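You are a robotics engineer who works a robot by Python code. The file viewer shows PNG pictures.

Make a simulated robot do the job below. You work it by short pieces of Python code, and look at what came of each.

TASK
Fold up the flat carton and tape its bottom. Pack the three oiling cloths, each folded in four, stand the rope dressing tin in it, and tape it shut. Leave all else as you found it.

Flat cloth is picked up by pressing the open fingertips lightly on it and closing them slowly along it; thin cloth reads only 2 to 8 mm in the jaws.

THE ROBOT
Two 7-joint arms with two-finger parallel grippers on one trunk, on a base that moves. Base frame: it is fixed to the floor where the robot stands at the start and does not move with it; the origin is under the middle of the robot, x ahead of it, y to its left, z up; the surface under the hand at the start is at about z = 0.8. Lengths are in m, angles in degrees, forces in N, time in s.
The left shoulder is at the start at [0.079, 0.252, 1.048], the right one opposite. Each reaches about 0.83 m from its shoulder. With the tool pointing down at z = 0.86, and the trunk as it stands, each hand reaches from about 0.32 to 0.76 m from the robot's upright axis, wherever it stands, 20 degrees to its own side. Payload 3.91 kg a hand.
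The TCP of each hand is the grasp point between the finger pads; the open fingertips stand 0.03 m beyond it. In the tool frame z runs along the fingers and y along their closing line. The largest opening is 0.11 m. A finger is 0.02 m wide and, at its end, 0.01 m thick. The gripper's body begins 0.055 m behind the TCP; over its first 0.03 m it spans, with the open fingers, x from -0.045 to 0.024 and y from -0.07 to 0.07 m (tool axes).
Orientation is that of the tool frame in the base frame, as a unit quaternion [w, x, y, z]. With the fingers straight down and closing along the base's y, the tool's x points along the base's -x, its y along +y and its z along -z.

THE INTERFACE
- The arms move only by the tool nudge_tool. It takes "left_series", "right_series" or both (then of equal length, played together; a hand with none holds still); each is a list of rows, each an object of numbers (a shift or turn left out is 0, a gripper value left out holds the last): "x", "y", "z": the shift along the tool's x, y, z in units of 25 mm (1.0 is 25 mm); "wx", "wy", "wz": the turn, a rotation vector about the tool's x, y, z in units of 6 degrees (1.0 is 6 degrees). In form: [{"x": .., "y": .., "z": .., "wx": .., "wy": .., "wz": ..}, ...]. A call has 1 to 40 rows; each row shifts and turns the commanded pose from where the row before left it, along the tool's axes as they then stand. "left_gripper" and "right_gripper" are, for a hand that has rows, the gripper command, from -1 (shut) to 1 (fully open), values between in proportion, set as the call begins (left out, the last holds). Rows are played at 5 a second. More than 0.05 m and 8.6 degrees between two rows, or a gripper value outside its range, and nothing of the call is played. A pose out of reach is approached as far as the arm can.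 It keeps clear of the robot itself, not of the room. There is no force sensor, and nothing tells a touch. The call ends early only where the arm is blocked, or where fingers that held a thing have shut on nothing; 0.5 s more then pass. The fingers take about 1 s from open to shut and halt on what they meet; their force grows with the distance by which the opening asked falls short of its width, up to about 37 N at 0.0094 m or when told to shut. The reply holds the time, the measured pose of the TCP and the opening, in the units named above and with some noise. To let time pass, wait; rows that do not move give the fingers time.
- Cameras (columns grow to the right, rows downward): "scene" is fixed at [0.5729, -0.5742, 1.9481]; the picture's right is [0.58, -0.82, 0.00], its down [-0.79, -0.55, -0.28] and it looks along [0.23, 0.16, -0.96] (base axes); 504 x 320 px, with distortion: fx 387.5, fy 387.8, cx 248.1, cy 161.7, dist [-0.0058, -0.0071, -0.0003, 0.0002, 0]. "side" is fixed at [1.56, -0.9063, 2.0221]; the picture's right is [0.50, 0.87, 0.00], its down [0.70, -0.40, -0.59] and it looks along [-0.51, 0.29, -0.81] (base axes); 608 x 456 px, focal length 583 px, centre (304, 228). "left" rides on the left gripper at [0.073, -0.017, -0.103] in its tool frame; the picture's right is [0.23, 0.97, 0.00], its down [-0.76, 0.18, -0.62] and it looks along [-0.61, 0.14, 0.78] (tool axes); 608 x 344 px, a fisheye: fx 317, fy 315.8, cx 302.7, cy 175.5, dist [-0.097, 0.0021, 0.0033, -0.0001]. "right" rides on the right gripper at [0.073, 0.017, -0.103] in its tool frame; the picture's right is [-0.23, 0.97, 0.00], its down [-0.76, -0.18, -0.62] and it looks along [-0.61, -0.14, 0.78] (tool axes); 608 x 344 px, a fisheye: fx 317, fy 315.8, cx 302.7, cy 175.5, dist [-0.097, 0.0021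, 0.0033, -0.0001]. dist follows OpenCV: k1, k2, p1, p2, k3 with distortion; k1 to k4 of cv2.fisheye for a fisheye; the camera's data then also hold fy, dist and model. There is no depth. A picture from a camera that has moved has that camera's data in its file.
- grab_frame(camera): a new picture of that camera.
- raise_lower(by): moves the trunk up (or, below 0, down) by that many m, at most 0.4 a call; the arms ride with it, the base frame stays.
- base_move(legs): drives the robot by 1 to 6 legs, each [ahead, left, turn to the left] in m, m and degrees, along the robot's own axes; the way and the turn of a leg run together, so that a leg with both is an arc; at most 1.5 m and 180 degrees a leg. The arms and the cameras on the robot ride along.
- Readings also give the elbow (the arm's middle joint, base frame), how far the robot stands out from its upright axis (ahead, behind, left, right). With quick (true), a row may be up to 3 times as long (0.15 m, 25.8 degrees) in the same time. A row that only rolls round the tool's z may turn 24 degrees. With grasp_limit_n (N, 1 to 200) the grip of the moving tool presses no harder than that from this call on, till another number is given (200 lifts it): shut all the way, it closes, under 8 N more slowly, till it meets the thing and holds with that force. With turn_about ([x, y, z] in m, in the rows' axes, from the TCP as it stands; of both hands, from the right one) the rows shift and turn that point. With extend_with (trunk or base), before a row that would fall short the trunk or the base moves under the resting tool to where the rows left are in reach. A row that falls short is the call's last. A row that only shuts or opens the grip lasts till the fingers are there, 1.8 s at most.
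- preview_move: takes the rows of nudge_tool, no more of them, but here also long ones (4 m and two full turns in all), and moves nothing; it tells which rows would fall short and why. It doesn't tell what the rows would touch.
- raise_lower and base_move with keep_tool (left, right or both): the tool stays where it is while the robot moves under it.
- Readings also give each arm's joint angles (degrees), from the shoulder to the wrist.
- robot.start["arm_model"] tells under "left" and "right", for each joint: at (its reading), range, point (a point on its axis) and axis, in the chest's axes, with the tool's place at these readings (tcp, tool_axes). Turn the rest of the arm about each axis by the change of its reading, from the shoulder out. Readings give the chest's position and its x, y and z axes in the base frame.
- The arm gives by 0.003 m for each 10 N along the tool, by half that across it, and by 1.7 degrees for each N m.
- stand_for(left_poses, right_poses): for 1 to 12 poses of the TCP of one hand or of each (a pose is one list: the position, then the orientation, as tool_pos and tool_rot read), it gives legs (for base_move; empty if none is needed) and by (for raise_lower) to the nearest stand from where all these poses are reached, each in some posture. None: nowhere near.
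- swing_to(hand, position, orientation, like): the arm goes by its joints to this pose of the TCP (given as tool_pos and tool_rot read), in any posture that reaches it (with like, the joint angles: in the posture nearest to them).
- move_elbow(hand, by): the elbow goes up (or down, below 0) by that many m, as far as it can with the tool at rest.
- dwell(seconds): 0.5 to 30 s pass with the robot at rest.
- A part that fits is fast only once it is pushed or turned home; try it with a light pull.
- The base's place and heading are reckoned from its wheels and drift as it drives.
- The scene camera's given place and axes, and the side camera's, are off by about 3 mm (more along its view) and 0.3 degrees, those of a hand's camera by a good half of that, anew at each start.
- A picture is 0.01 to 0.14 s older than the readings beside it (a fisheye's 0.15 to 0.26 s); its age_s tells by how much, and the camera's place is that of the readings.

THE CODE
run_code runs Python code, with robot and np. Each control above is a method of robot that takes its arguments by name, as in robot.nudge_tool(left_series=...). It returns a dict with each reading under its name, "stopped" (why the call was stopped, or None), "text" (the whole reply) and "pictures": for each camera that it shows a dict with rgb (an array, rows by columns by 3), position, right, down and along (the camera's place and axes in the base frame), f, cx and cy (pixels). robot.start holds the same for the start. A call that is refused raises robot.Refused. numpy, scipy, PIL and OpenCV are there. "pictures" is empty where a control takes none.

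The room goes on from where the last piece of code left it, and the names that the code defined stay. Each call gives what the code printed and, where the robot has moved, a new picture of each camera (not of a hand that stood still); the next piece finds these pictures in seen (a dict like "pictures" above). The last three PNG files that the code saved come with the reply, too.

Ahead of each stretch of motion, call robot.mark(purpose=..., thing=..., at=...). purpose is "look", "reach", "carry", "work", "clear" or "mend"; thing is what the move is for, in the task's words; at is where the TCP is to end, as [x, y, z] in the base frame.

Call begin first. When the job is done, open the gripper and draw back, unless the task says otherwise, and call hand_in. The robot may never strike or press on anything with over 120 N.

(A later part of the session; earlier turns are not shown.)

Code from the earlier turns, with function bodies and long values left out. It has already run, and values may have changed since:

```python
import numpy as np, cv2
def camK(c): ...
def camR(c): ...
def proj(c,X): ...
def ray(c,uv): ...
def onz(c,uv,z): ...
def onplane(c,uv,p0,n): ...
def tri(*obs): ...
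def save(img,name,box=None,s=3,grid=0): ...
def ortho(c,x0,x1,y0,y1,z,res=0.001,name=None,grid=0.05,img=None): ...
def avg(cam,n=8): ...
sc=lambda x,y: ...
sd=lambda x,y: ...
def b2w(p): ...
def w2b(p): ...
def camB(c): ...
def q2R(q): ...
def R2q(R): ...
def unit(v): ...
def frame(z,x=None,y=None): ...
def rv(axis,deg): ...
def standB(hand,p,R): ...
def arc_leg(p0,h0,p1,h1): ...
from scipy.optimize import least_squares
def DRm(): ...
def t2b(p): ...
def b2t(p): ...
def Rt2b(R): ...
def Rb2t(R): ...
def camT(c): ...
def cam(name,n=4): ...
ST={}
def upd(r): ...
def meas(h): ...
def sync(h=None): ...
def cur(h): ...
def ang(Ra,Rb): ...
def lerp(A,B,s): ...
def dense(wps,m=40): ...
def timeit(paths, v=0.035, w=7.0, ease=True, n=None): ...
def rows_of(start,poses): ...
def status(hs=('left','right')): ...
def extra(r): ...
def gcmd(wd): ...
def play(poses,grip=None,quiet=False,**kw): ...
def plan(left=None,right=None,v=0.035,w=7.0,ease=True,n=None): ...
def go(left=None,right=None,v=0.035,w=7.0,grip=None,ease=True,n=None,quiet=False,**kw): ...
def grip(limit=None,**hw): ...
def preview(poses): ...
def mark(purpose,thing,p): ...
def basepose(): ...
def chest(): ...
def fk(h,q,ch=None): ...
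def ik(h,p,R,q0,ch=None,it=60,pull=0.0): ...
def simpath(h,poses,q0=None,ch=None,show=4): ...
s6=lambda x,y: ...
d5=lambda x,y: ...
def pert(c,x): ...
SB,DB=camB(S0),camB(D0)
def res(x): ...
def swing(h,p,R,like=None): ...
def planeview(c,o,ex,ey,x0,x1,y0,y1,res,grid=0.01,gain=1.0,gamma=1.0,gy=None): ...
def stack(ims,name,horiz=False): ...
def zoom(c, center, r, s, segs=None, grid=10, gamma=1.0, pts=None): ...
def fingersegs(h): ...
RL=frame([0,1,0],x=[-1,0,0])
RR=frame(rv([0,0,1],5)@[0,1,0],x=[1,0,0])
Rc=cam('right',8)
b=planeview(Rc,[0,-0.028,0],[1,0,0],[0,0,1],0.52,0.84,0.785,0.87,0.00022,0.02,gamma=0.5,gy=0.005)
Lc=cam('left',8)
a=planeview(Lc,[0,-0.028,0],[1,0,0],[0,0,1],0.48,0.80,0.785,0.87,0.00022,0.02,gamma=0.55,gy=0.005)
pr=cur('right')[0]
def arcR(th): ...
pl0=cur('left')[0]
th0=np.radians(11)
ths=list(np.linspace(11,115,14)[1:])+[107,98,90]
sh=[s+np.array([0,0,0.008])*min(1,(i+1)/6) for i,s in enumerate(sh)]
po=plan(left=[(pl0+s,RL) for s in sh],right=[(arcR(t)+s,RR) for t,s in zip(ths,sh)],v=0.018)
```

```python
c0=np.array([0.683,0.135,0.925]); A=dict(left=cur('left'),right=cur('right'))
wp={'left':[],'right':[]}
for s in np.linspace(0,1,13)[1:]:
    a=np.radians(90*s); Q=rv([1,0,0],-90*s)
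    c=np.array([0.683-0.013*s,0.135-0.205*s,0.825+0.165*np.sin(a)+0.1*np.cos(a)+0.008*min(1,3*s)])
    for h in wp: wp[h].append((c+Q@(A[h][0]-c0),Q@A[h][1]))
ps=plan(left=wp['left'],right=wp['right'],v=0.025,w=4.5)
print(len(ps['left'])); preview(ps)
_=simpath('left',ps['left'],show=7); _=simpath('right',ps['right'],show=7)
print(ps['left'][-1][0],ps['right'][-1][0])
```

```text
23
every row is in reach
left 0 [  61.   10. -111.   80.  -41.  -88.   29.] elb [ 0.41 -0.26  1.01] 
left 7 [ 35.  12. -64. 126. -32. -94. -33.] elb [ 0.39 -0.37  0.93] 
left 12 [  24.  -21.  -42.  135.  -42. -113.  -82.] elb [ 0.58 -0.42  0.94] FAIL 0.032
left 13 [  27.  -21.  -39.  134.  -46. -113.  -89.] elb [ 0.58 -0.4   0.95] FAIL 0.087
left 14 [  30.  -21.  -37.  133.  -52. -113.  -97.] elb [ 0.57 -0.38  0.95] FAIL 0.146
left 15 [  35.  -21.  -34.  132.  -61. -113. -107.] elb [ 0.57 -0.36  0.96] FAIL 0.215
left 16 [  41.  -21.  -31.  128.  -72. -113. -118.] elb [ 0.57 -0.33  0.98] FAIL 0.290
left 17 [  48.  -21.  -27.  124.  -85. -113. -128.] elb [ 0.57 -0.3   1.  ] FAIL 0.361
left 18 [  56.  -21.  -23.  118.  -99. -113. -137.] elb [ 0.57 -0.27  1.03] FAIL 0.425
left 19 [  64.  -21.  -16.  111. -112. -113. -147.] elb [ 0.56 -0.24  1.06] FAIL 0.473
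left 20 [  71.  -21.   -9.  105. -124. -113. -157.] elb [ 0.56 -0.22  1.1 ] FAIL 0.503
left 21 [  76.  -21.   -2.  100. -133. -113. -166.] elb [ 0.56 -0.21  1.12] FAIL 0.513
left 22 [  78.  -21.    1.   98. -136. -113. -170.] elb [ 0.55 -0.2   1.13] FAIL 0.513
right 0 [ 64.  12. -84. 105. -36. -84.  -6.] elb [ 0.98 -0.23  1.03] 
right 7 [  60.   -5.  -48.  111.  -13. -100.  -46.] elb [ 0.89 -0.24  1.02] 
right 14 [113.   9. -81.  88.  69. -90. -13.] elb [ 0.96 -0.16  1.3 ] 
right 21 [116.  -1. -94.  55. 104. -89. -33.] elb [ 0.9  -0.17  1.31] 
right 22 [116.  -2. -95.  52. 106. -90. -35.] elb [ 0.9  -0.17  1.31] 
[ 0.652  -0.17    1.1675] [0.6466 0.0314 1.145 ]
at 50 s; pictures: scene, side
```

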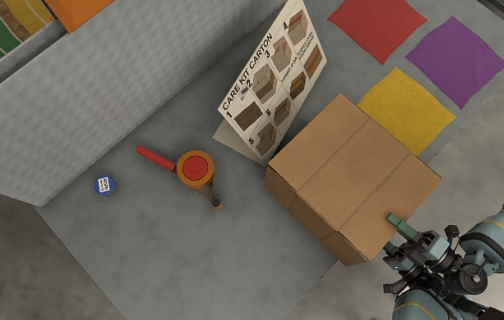

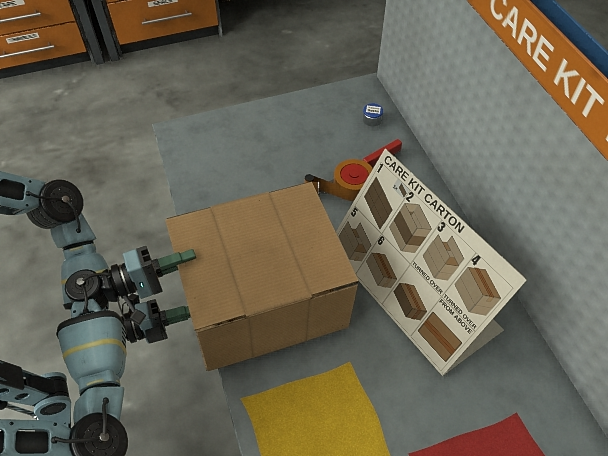

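```python
wp={'left':[],'right':[]}
for s in np.linspace(0,1,13)[1:]:
    a=np.radians(90*s); Q=rv([1,0,0],-90*s)
    c=np.array([0.683-0.013*s,0.135-0.19*s**1.5,0.825+0.165*np.sin(a)+0.1*np.cos(a)+0.008*min(1,3*s)])
    for h in wp: wp[h].append((c+Q@(A[h][0]-c0),Q@A[h][1]))
ps=plan(left=wp['left'],right=wp['right'],v=0.025,w=4.5)
t=robot.preview_move(**{h+'_series':rows_of(cur(h),ps[h]) for h in ps})['text']; print(t)
if 'every row' in t:
    mark('carry','carton',ps['right'][-1][0]); play(ps)
```

```text
every row is in reach
left p [ 0.653  -0.1557  1.1685] z [ 0.001 -0.006 -1.   ] x [-1.     0.002 -0.001] err mm [ 1.  -0.7  1. ] deg 0.4 w 0.0027 q [112.3, 19.5, -78.7, 108.6, 103.4, -100.6, 0.2] elb [ 0.35 -0.18  1.29]
right p [0.647  0.046  1.1457] z [-0.101  0.009 -0.995] x [ 0.995  0.004 -0.101] err mm [ 0.4 -0.5  0.7] deg 1.0 w 0.003 q [99.7, -7.7, -56.4, 47.0, 66.4, -106.8, -39.7] elb [ 0.87 -0.17  1.23]
at 54 s; pictures: scene, right, left, side
```

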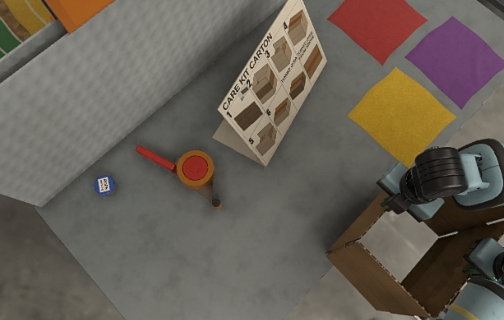

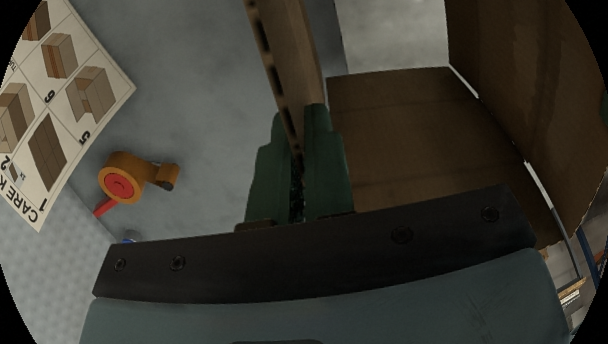

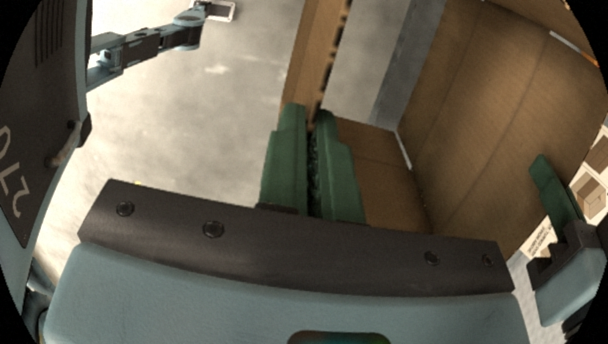

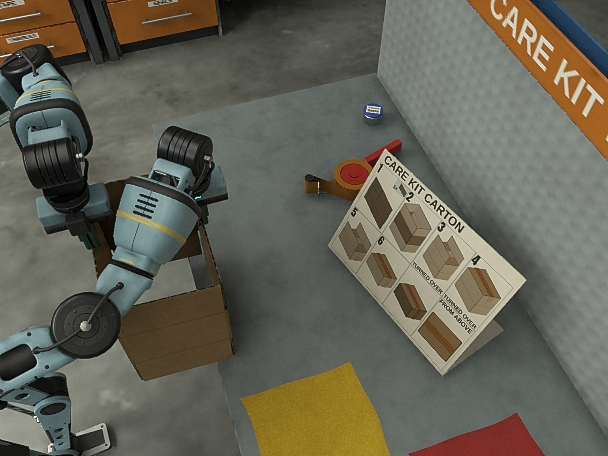

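```python
def base_to(u,v,hd,via=None,**kw):
    p,h=basepose(); legs=[]
    for q,g in (via or [])+[((u,v),hd)]:
        legs.append(arc_leg(p,h,q,g)); p,h=np.array(q),g
    r=robot.base_move(legs=legs,**kw); upd(r); extra(r); sync(); print('base',basepose(),ST['stands out']); status()
mark('carry','carton',[0.64,0.045,1.14])
base_to(0.678,-0.32,91.4)
S=cam('scene'); D=cam('side'); Lc=cam('left'); Rc=cam('right')
stack([zoom(S,(370,200),(125,110),3.2,None,20),zoom(D,(250,270),(130,130),2.8,None,20)],'a.png',True)
```

```text
base (array([ 0.6789, -0.3231]), 90.96403843419392) [0.62, 0.28, 0.4, 0.31]
left p [0.6418 0.0414 1.169 ] z [ 0.001 -0.008 -1.   ] x [-1.     0.    -0.001] err mm [0. 0. 0.] deg 0.0 w 0.0027 q [112.3, 19.5, -78.6, 108.4, 103.5, -100.7, 0.1] elb [0.34 0.01 1.3 ]
right p [0.6361 0.2428 1.1463] z [-0.099  0.011 -0.995] x [ 0.995  0.004 -0.099] err mm [0. 0. 0.] deg 0.0 w 0.003 q [99.7, -7.7, -56.4, 47.1, 66.3, -106.8, -39.7] elb [0.86 0.03 1.23]
at 57 s; pictures: scene, right, left, side, a.png
```

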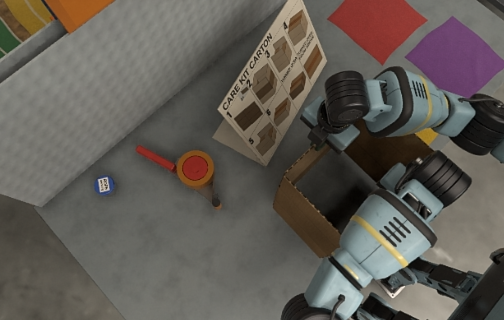

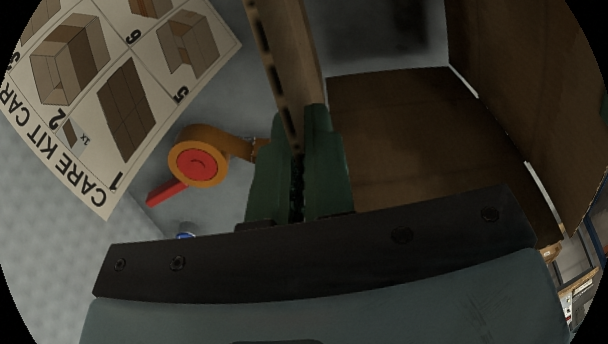

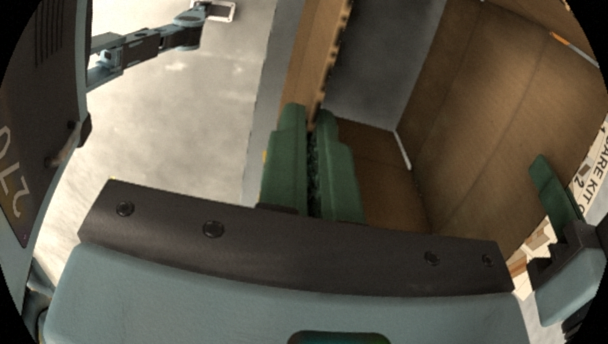

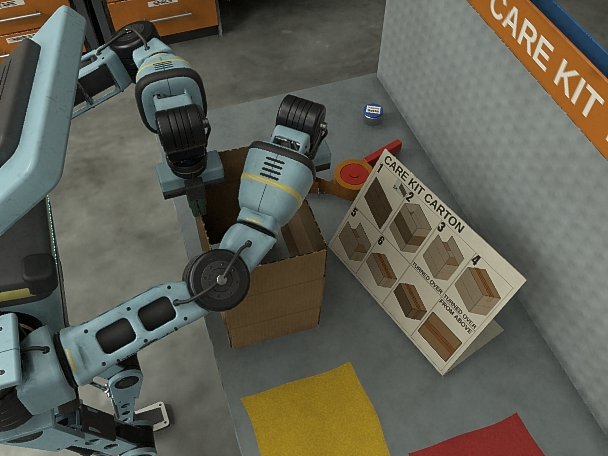

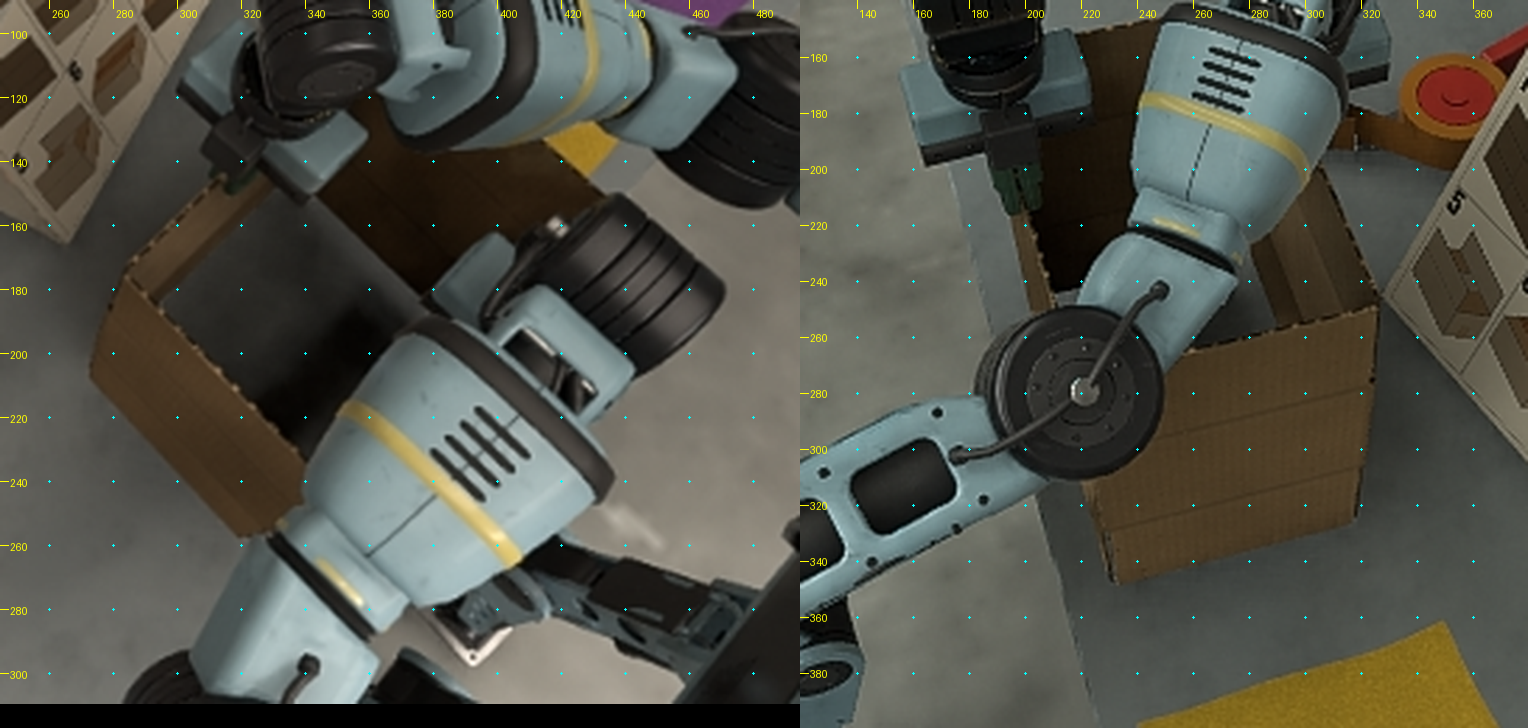

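```python
(pl_,Rl_),(pr_,Rr_)=cur('left'),cur('right')
go(left=[(pl_-[0,0,0.029],Rl_)],right=[(pr_-[0,0,0.029],Rr_)],v=0.008)
mark('clear','carton',pr_)
go(right=[cur('right')],grip={'right':0.07},n=4)
S=cam('scene'); D=cam('side'); Lc=cam('left'); Rc=cam('right')
stack([zoom(S,(370,200),(125,110),3.2,None,20),zoom(D,(250,270),(130,130),2.8,None,20)],'a.png',True)
```

```text
left p [0.6408 0.0403 1.1484] z [ 0.008 -0.005 -1.   ] x [-1.    -0.002 -0.008] err mm [-1.  -1.1  8.4] deg 0.5 w 0.0027 q [109.7, 20.1, -79.9, 109.8, 100.9, -99.0, 0.3] elb [0.34 0.02 1.28]
right p [0.6346 0.2406 1.13  ] z [-0.116  0.035 -0.993] x [ 0.993  0.016 -0.115] err mm [-1.5 -2.2 12.7] deg 1.8 w 0.0034 q [96.7, -6.4, -56.8, 50.6, 65.1, -104.8, -39.0] elb [0.87 0.03 1.22]
right p [0.636  0.2425 1.1177] z [-0.101  0.011 -0.995] x [ 0.995  0.006 -0.101] err mm [-0.1 -0.3  0.4] deg 0.2 w 0.0699 q [96.3, -6.8, -57.2, 49.3, 65.0, -105.0, -39.3] elb [0.86 0.03 1.22]
at 59 s; pictures: scene, right, left, side, a.png
```

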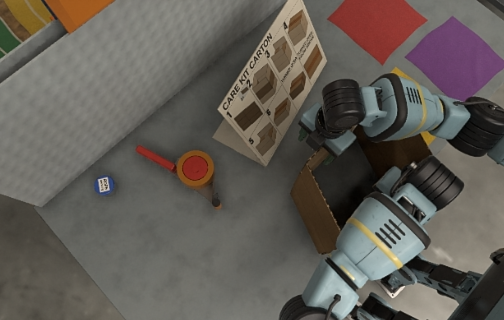

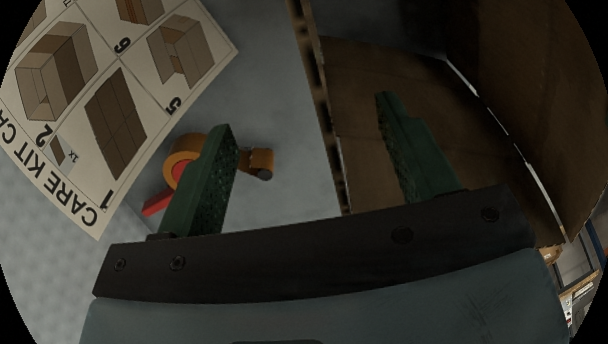

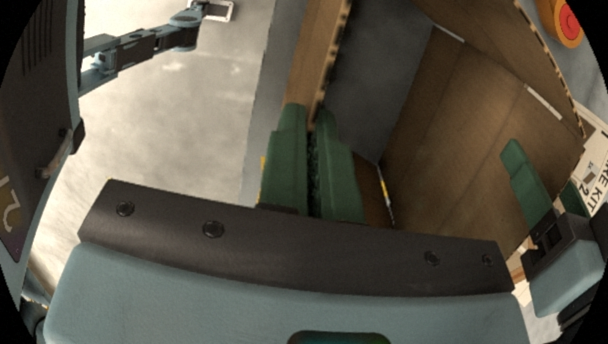

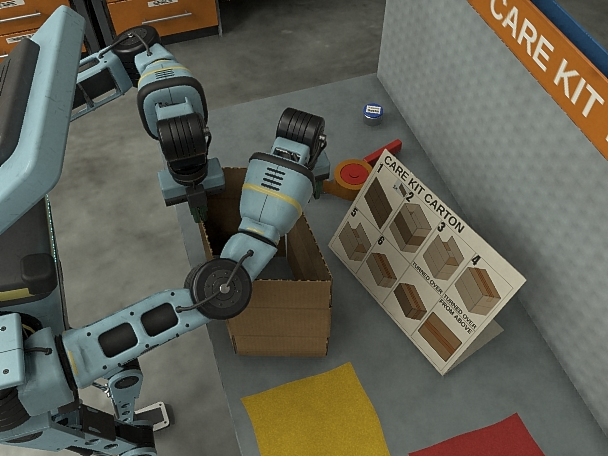

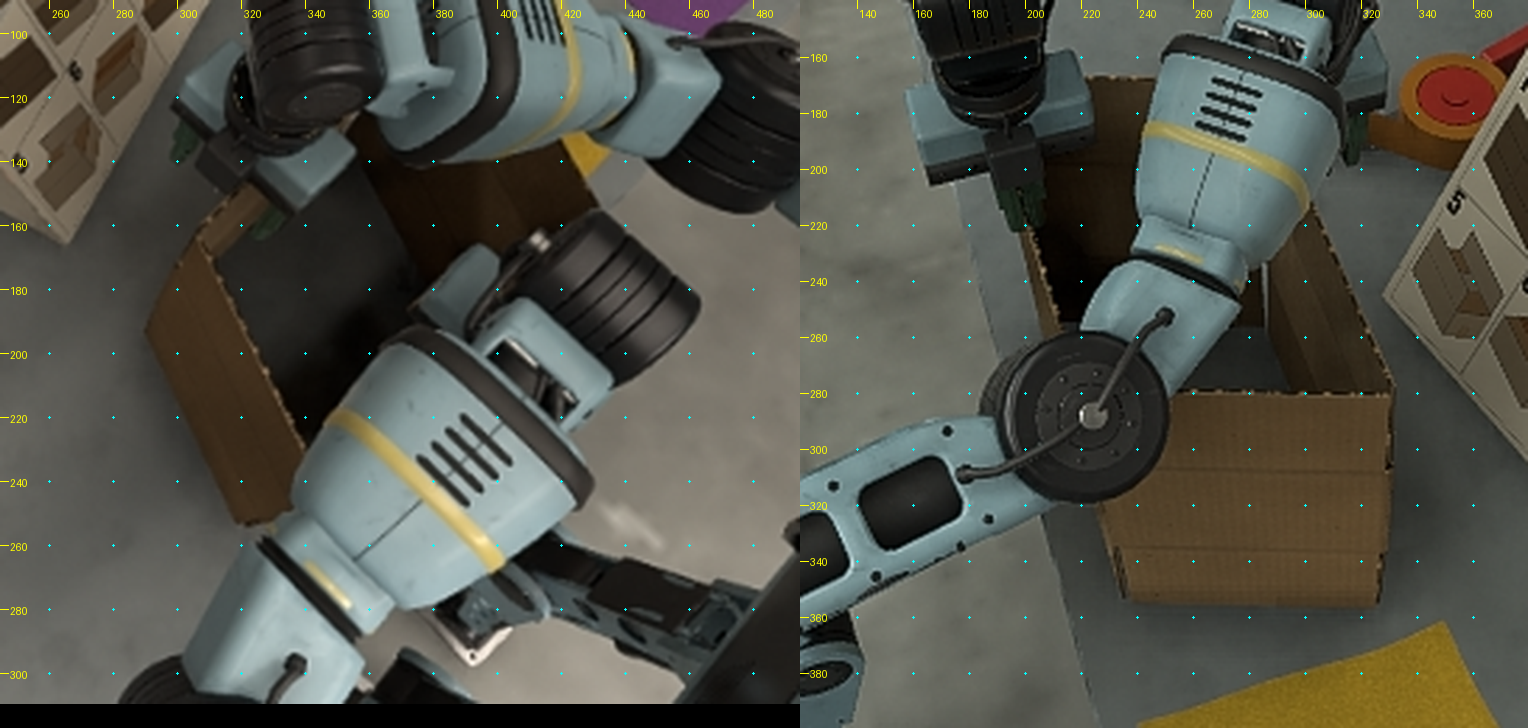

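```python
status()
p,R=cur('left'); m=meas('left')[0]
mark('carry','carton',m)
go(left=[([p[0],p[1],m[2]-0.001],R)],n=2)
S=cam('scene'); D=cam('side'); Lc=cam('left'); Rc=cam('right')
zoom(D,(265,265),(85,105),6,None,10,0.7).save('a.png')
save(255*(Lc['rgb']/255)**0.7,'b.png',(250,0,608,260),4,20)
save(255*(Rc['rgb']/255)**0.55,'c.png',(130,0,608,260),3.1,20)
```

```text
left p [0.6408 0.0418 1.1479] z [ 0.005 -0.006 -1.   ] x [-1.    -0.002 -0.004] err mm [-1.   0.4  7.9] deg 0.3 w 0.0027 q [110.1, 20.1, -79.9, 109.9, 100.9, -99.1, 0.5] elb [0.34 0.02 1.28]
right p [0.636  0.2425 1.1177] z [-0.101  0.011 -0.995] x [ 0.995  0.006 -0.101] err mm [-0.1 -0.3  0.4] deg 0.2 w 0.0699 q [96.3, -6.8, -57.2, 49.3, 65.0, -105.0, -39.3] elb [0.86 0.03 1.22]
left p [0.6414 0.0427 1.1479] z [ 0.005 -0.01  -1.   ] x [-1.    -0.002 -0.005] err mm [-0.4  1.3  1. ] deg 0.3 w 0.0027 q [110.1, 19.9, -79.8, 109.7, 101.1, -99.3, 0.4] elb [0.34 0.02 1.28]
at 60 s; pictures: scene, side, a.png, b.png, c.png
```

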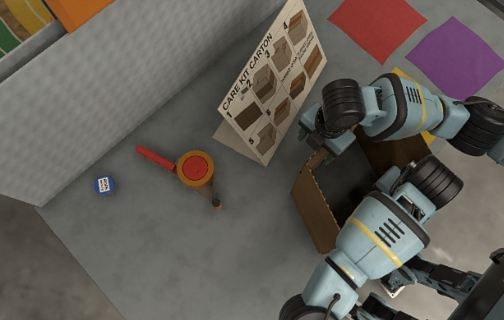

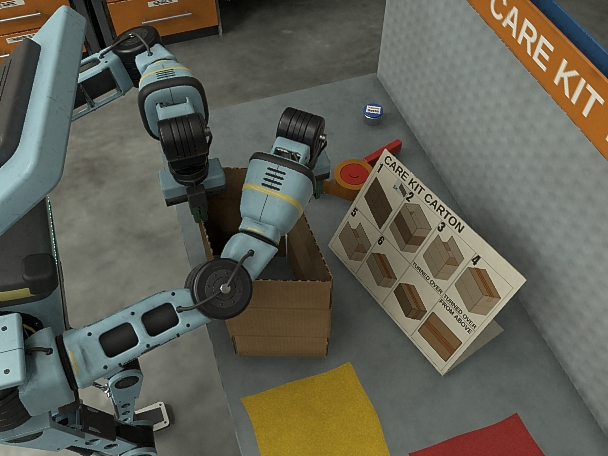

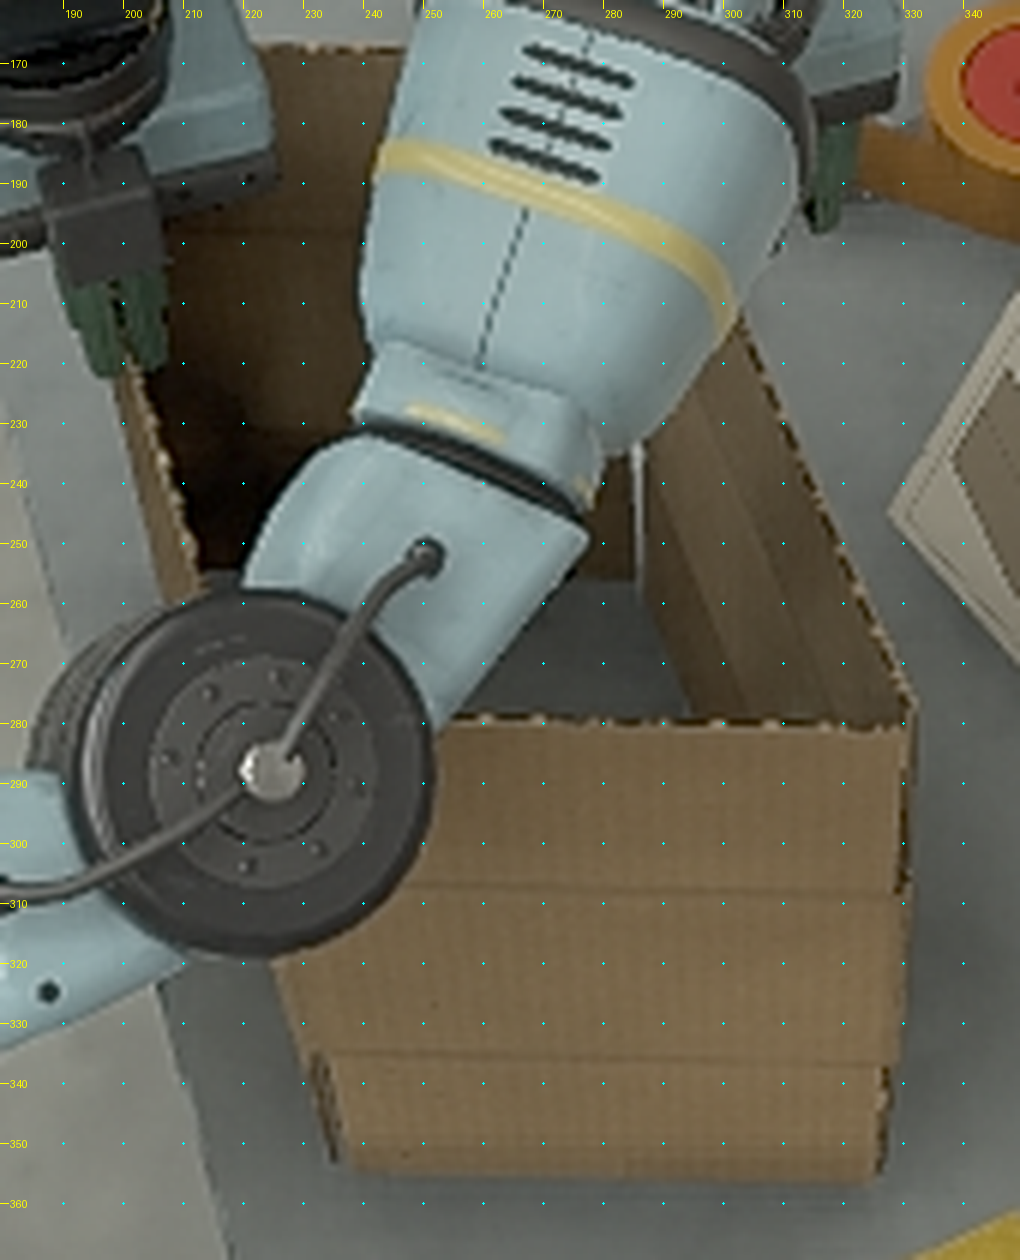

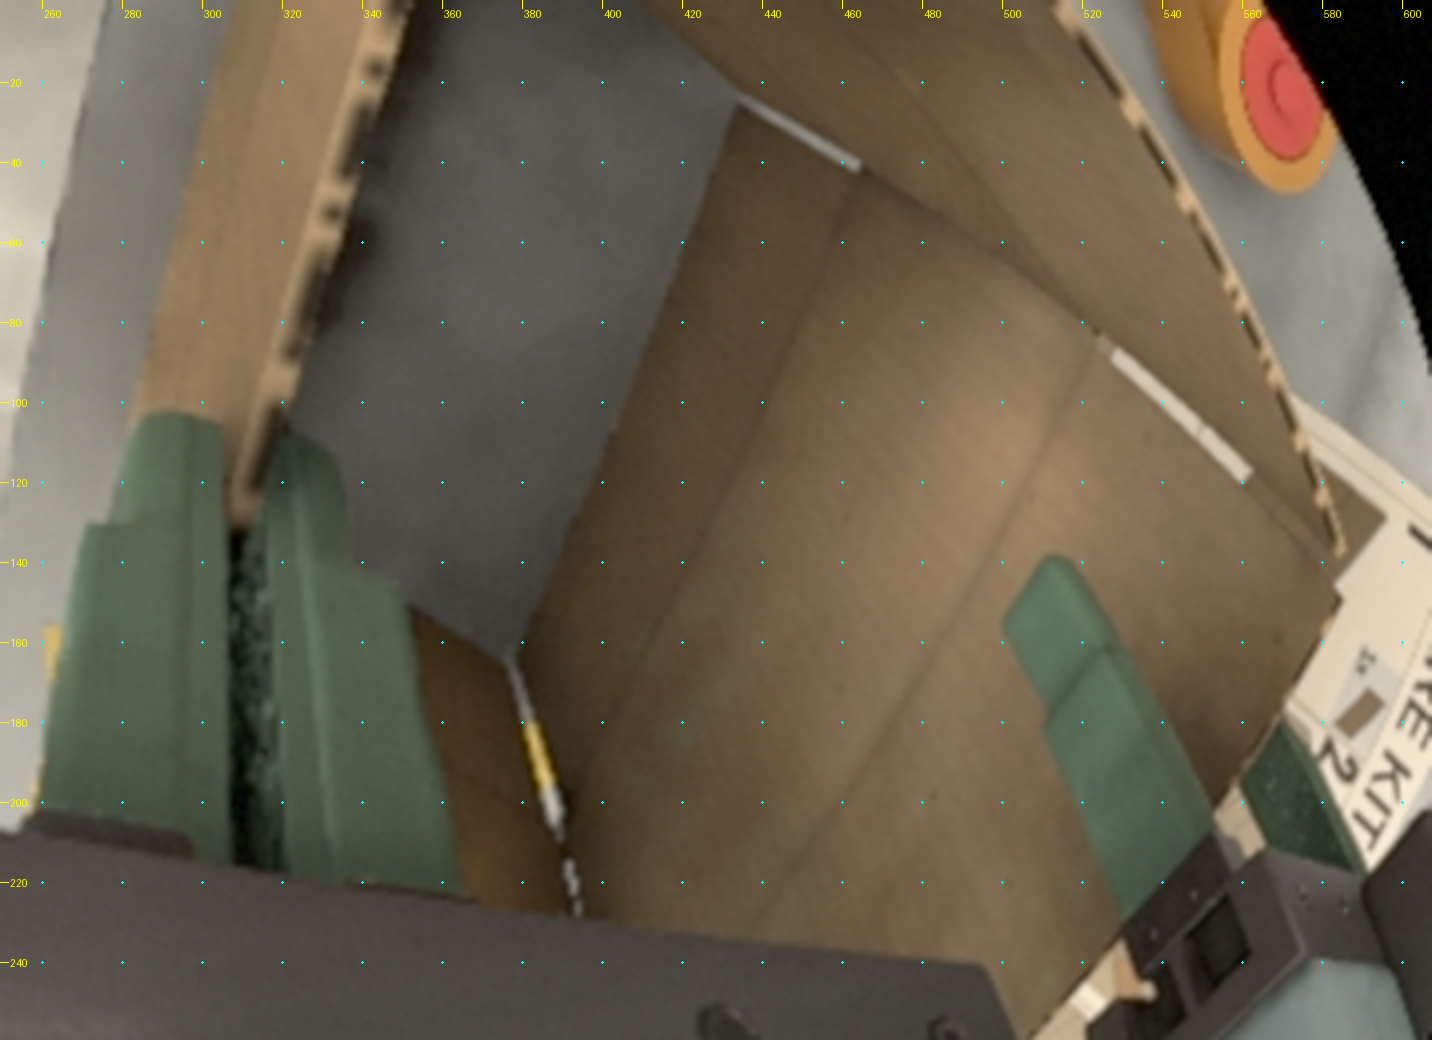

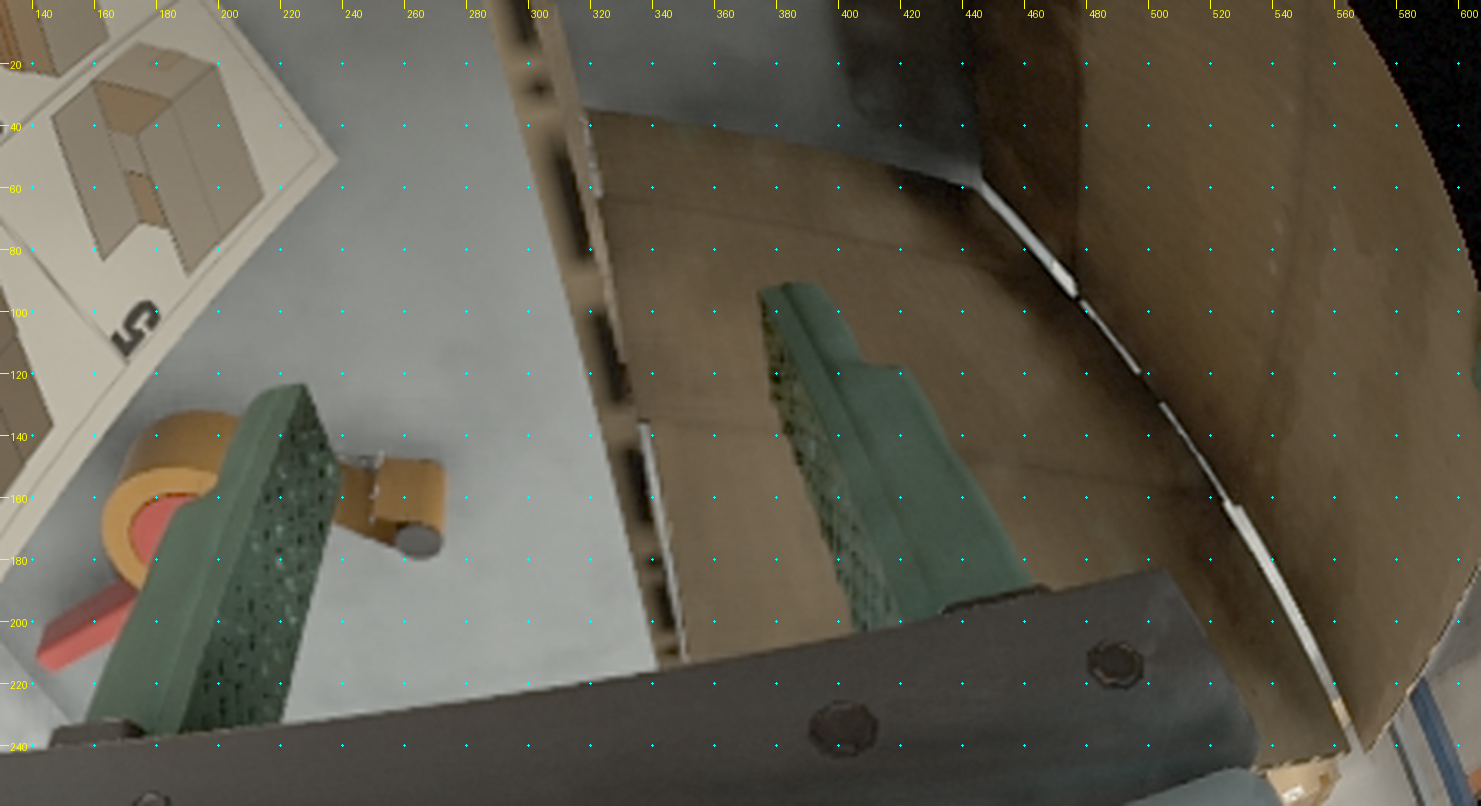

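```python
for n,a,b in [('bot',(433,25),(318,35)),('lc',(463,41),(323,64)),('uc',(524,85),(337,137))]:
    print(n,*tri((Lc,a),(Rc,b)))
print('far right bottom',*tri((Lc,(377,165)),(D,(325.5,356.5))))
for z,uv in [(1.135,(330.5,281)),(1.035,(329.5,308.5)),(0.905,(327,337)),(0.805,(325,356.5)),(0.805,(237,355)),(0.905,(234.5,335))]: print('D',z,onz(D,uv,z))
for z,uv in [(0.802,(445,58)),(0.902,(476,95)),(1.035,(527,162)),(1.135,(568,242))]: print('R',z,onz(Rc,uv,z))
for z,uv in [(1.135,(306,164)),(0.802,(290,193)),(0.802,(322,254))]: print('S',z,onz(S,uv,z))
print('card corner',*tri((Rc,(238.5,51)),(SB,sc(798,498))),tri((DB,sd(820,612)),(SB,sc(798,498)))[0])
print('roller',*tri((Rc,(264.7,174)),(SB,(215.5,202))),tri((DB,(309,177.2)),(SB,(215.5,202)))[0])
print('roll',*tri((Lc,(571,22)),(SB,(194.6,167.5))),tri((DB,(353.8,173.6)),(SB,(194.6,167.5)))[0])
print('left tip',onplane(D,(200,222),meas('left')[0],[0,1,0]),meas('left')[0])
```

```text
bot [0.5868 0.2284 0.8111] 0.004309784863172801
lc [0.5854 0.2293 0.9098] 0.00340123399752269
uc [0.5874 0.229  1.0427] 0.0011988842670332157
far right bottom [0.8665 0.2316 0.8006] 0.0011126335403126245
D 1.135 [0.8703 0.23   1.135 ]
D 1.035 [0.8716 0.2314 1.035 ]
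D 0.905 [0.8685 0.2319 0.905 ]
D 0.805 [0.8675 0.2309 0.805 ]
D 0.805 [0.8002 0.0464 0.805 ]
D 0.905 [0.8011 0.0503 0.905 ]
R 0.802 [0.5188 0.0461 0.802 ]
R 0.902 [0.5109 0.0419 0.902 ]
R 1.035 [0.5154 0.0417 1.035 ]
R 1.135 [0.5164 0.0422 1.135 ]
S 1.135 [0.5774 0.229  1.135 ]
S 0.802 [0.5797 0.2316 0.802 ]
S 0.802 [0.5181 0.0426 0.802 ]
card corner [0.5857 0.342  0.8078] 0.00012324373617644694 [0.5861 0.3421 0.8063]
roller [0.3962 0.3561 0.8587] 0.0003957463073198056 [0.3966 0.3575 0.8537]
roll [0.4243 0.4763 0.8544] 0.003035018143516589 [0.4219 0.4756 0.8516]
left tip [0.6311 0.0427 1.0885] [0.6414 0.0427 1.1479]
at 60 s; pictures: none, as the robot has not moved
```

```python
def tipP(tip,R): return (np.asarray(tip,float)-0.03*R[:,2],R)
def Rlean(deg,side=1): # hand down, camera to +u*side, wrist leaning to +u*side
    return frame([-side*np.sin(np.radians(deg)),0,-np.cos(np.radians(deg))],x=[side,0,0])
p,R=cur('right')
pa=plan(right=[(p+[0.01,0,0.075],R),tipP([0.86,0.16,1.175],Rlean(10)),tipP([0.895,0.143,1.15],Rlean(10)),tipP([0.89,0.143,1.11],Rlean(10))],v=0.03)
preview(pa)
mark('reach','short bottom flap',pa['right'][-1][0])
play(pa,grip={'right':0.11})
S=cam('scene'); D=cam('side'); Rc=cam('right')
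uh,zh=0.800,1.039
segs=[([uh,0.043,zh],[uh,0.242,zh]),([uh,0.043,zh],[0.869,0.231,zh]),([uh,0.043,zh+.1],[0.869,0.231,zh+.1]),([uh,0.043,zh],[uh,0.043,zh+.1]),([0.869,0.231,zh],[0.869,0.231,zh+.1])]
zoom(Rc,(304,125),(300,125),2.5,segs,20,0.6).save('a.png')
```

```text
every row is in reach
right p [0.8951 0.1438 1.1387] z [-0.172 -0.001 -0.985] x [ 0.985  0.001 -0.172] err mm [-0.1  0.8 -0.8] deg 0.1 w 0.1098 q [101.0, 47.6, -72.3, 102.7, 98.0, -97.9, -32.7] elb [ 1.16 -0.04  1.24]
at 64 s; pictures: scene, right, side, a.png
```

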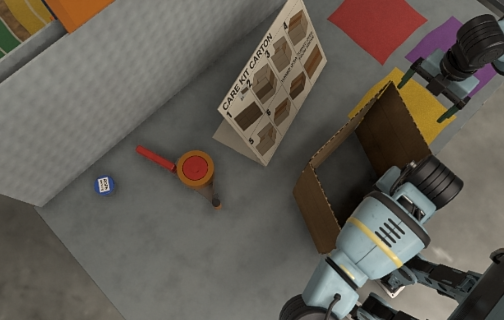

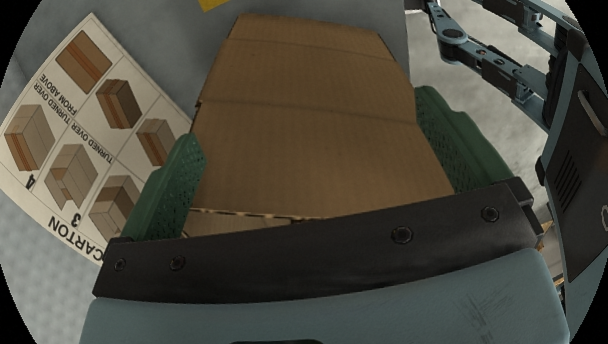

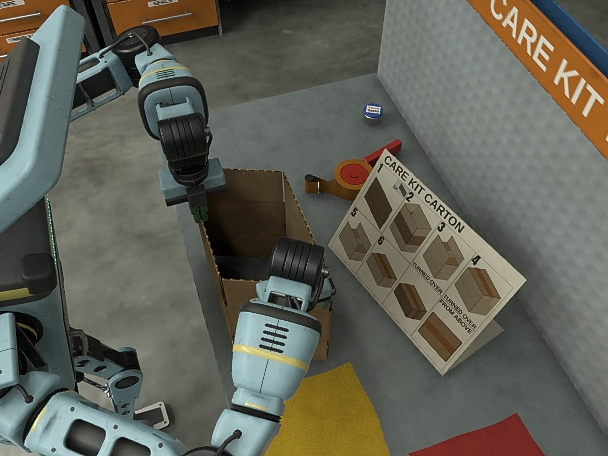

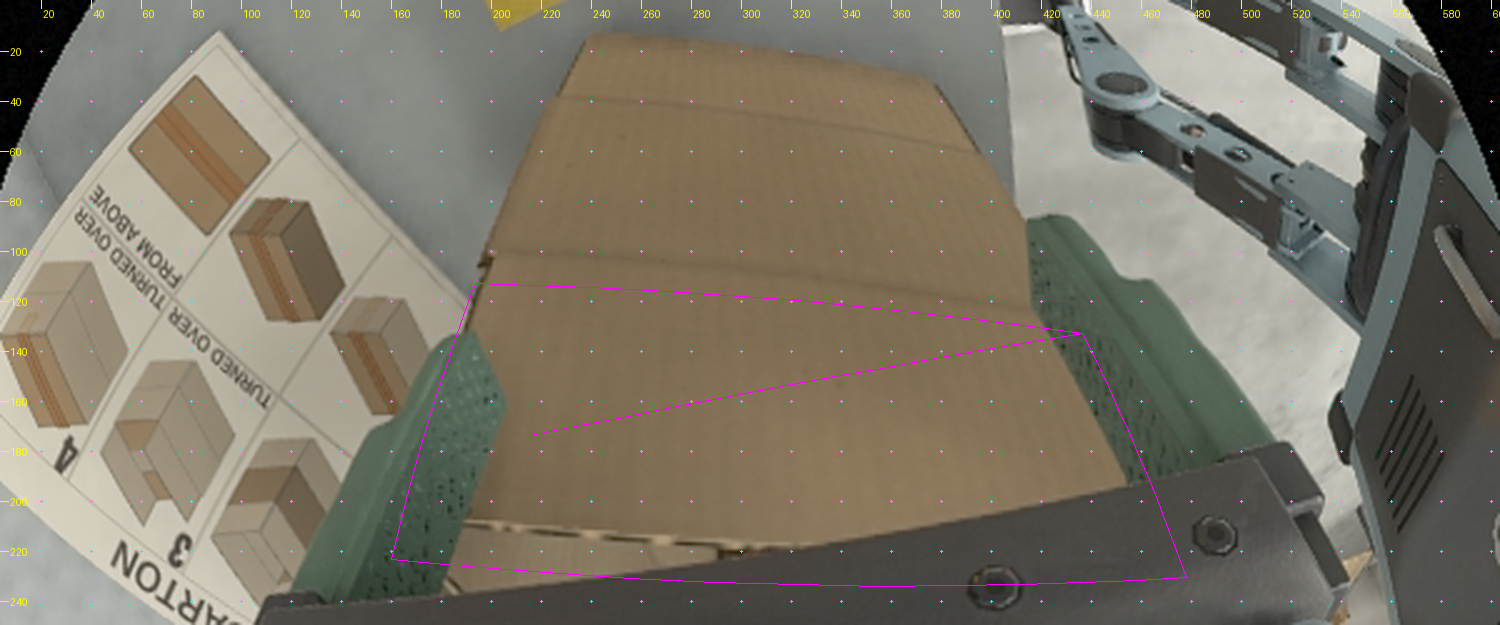

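```python
def fitwall(c,pts,x0):
    # pts: (s along wall from near end, height over the flap's lower edge, uv)
    def P3(x,s,h): return np.array([x[0]+s*np.sin(x[3]),x[1]+s*np.cos(x[3]),x[2]+h])
    f=lambda x:np.concatenate([proj(c,P3(x,s,h))[0]-uv for s,h,uv in pts])
    so=least_squares(f,x0); print(so.x[:3],np.degrees(so.x[3]),so.fun.round(1)); return so.x
x=fitwall(Rc,[(0.197,0.225,(199.5,100)),(0.197,0.1,(227,38)),(0.197,0,(240.5,14)),(0.003,0,(377,32.5)),(0.003,0.1,(394,61))],[0.8,0.043,0.81,0.35])
print('card',onz(Rc,(91.5,12),0.80),tri((DB,sd(1108,939)),(SB,sc(981,183)))[0],tri((Rc,(91.5,12)),(SB,sc(981,183))))
print('yellow corner',onz(Rc,(204,11),0.801),onz(D,(349.5,362.5),0.801))
print(onplane(Rc,(260,214),[x[0],x[1],0],[np.cos(x[3]),-np.sin(x[3]),0]),onplane(Rc,(300,108),[x[0],x[1],0],[np.cos(x[3]),-np.sin(x[3]),0]))
```

```text
[0.7987 0.042  0.8077] 22.55063696475967 [ 1.1  0.7 -0.1  0.3 -1.  -1.7 -1.9 -1.1  0.9  0.8]
card [0.9876 0.4554 0.8   ] [0.9906 0.4612 0.7984] (array([0.9889, 0.4592, 0.7979]), np.float64(0.002169326671039545))
yellow corner [0.8932 0.2735 0.801 ] [0.897  0.2782 0.801 ]
[0.8544 0.176  1.1314] [0.8448 0.1529 1.0316]
at 64 s; pictures: none, as the robot has not moved
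```

```python
def flaptip(H,out,al,r,R,half=0.01,ax=0):
    # H hinge point, out: horizontal outward unit vector, al: fold angle
    a=np.radians(al); out=np.asarray(out,float); d=-out*np.sin(a)+np.array([0,0,np.cos(a)]); n=out*np.cos(a)+np.array([0,0,np.sin(a)])
    return tipP(np.asarray(H)+r*d+n*(0.002+half*abs(R[:,ax]@n)),R)
HR=[0.799,0.142,1.033]
pa=plan(right=[flaptip(HR,[1,0,0],a,0.072,Rlean(10)) for a in (0,10,20,30,40,50)],v=0.012)
preview(pa)
mark('work','short bottom flap',pa['right'][-1][0])
play(pa)
Lc=cam('left'); Rc=cam('right'); S=cam('scene')
stack([zoom(Rc,(304,125),(300,125),2.0,None,20,0.6),zoom(Lc,(304,125),(300,125),2.0,None,20,0.7)],'a.png')
```

```text
every row is in reach
right p [0.7545 0.1428 1.1145] z [-0.172 -0.001 -0.985] x [ 0.985  0.003 -0.172] err mm [1.  0.8 0.3] deg 0.2 w 0.1098 q [100.8, 28.1, -76.1, 98.1, 93.1, -93.7, -19.0] elb [1.06 0.02 1.23]
at 67 s; pictures: scene, right, side, a.png
```

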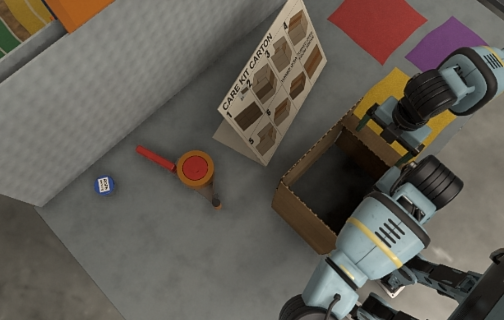

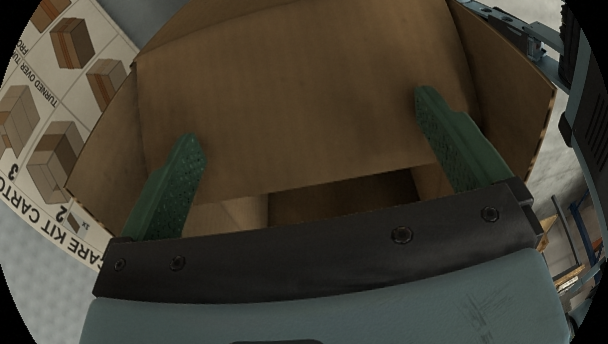

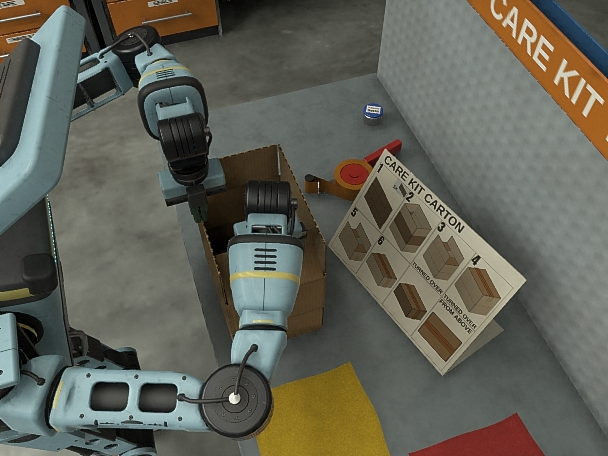

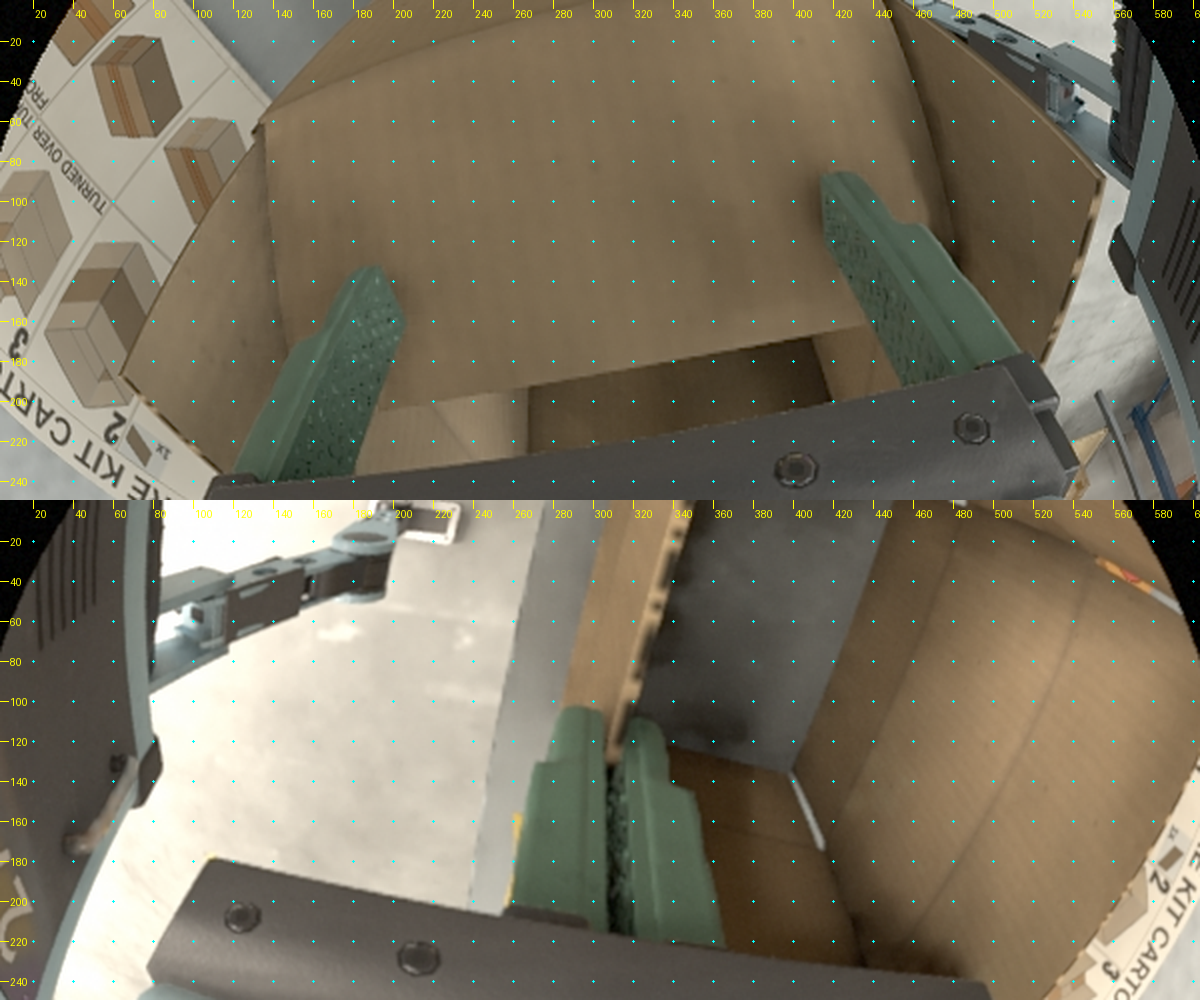

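```python
pa=plan(right=[flaptip(HR,[1,0,0],a,0.072,Rlean(10)) for a in (60,70,80,90,100,110,120,127)],v=0.012)
preview(pa)
mark('work','short bottom flap',pa['right'][-1][0])
play(pa)
Rc1=cam('right')
mark('clear','short bottom flap',[0.76,0.142,1.13])
go(right=[tipP([0.745,0.142,1.10],Rlean(10))],v=0.02)
Lc=cam('left'); Rc=cam('right'); S=cam('scene'); D=cam('side')
stack([zoom(Rc1,(304,125),(300,125),2.0,None,20,0.6),zoom(Rc,(304,125),(300,125),2.0,None,20,0.6)],'a.png')
```

```text
every row is in reach
right p [0.74   0.1428 1.0272] z [-0.178  0.003 -0.984] x [ 0.984  0.001 -0.178] err mm [-1.1  0.8  0.5] deg 0.3 w 0.1098 q [93.4, 27.1, -81.4, 98.0, 85.3, -85.5, -19.2] elb [1.05 0.01 1.19]
right p [0.7505 0.1432 1.1294] z [-0.178  0.001 -0.984] x [ 0.984  0.001 -0.178] err mm [ 0.3  1.2 -0.1] deg 0.3 w 0.1098 q [102.6, 27.4, -75.9, 97.2, 94.7, -94.2, -18.6] elb [1.06 0.02 1.24]
at 71 s; pictures: scene, right, side, a.png
```

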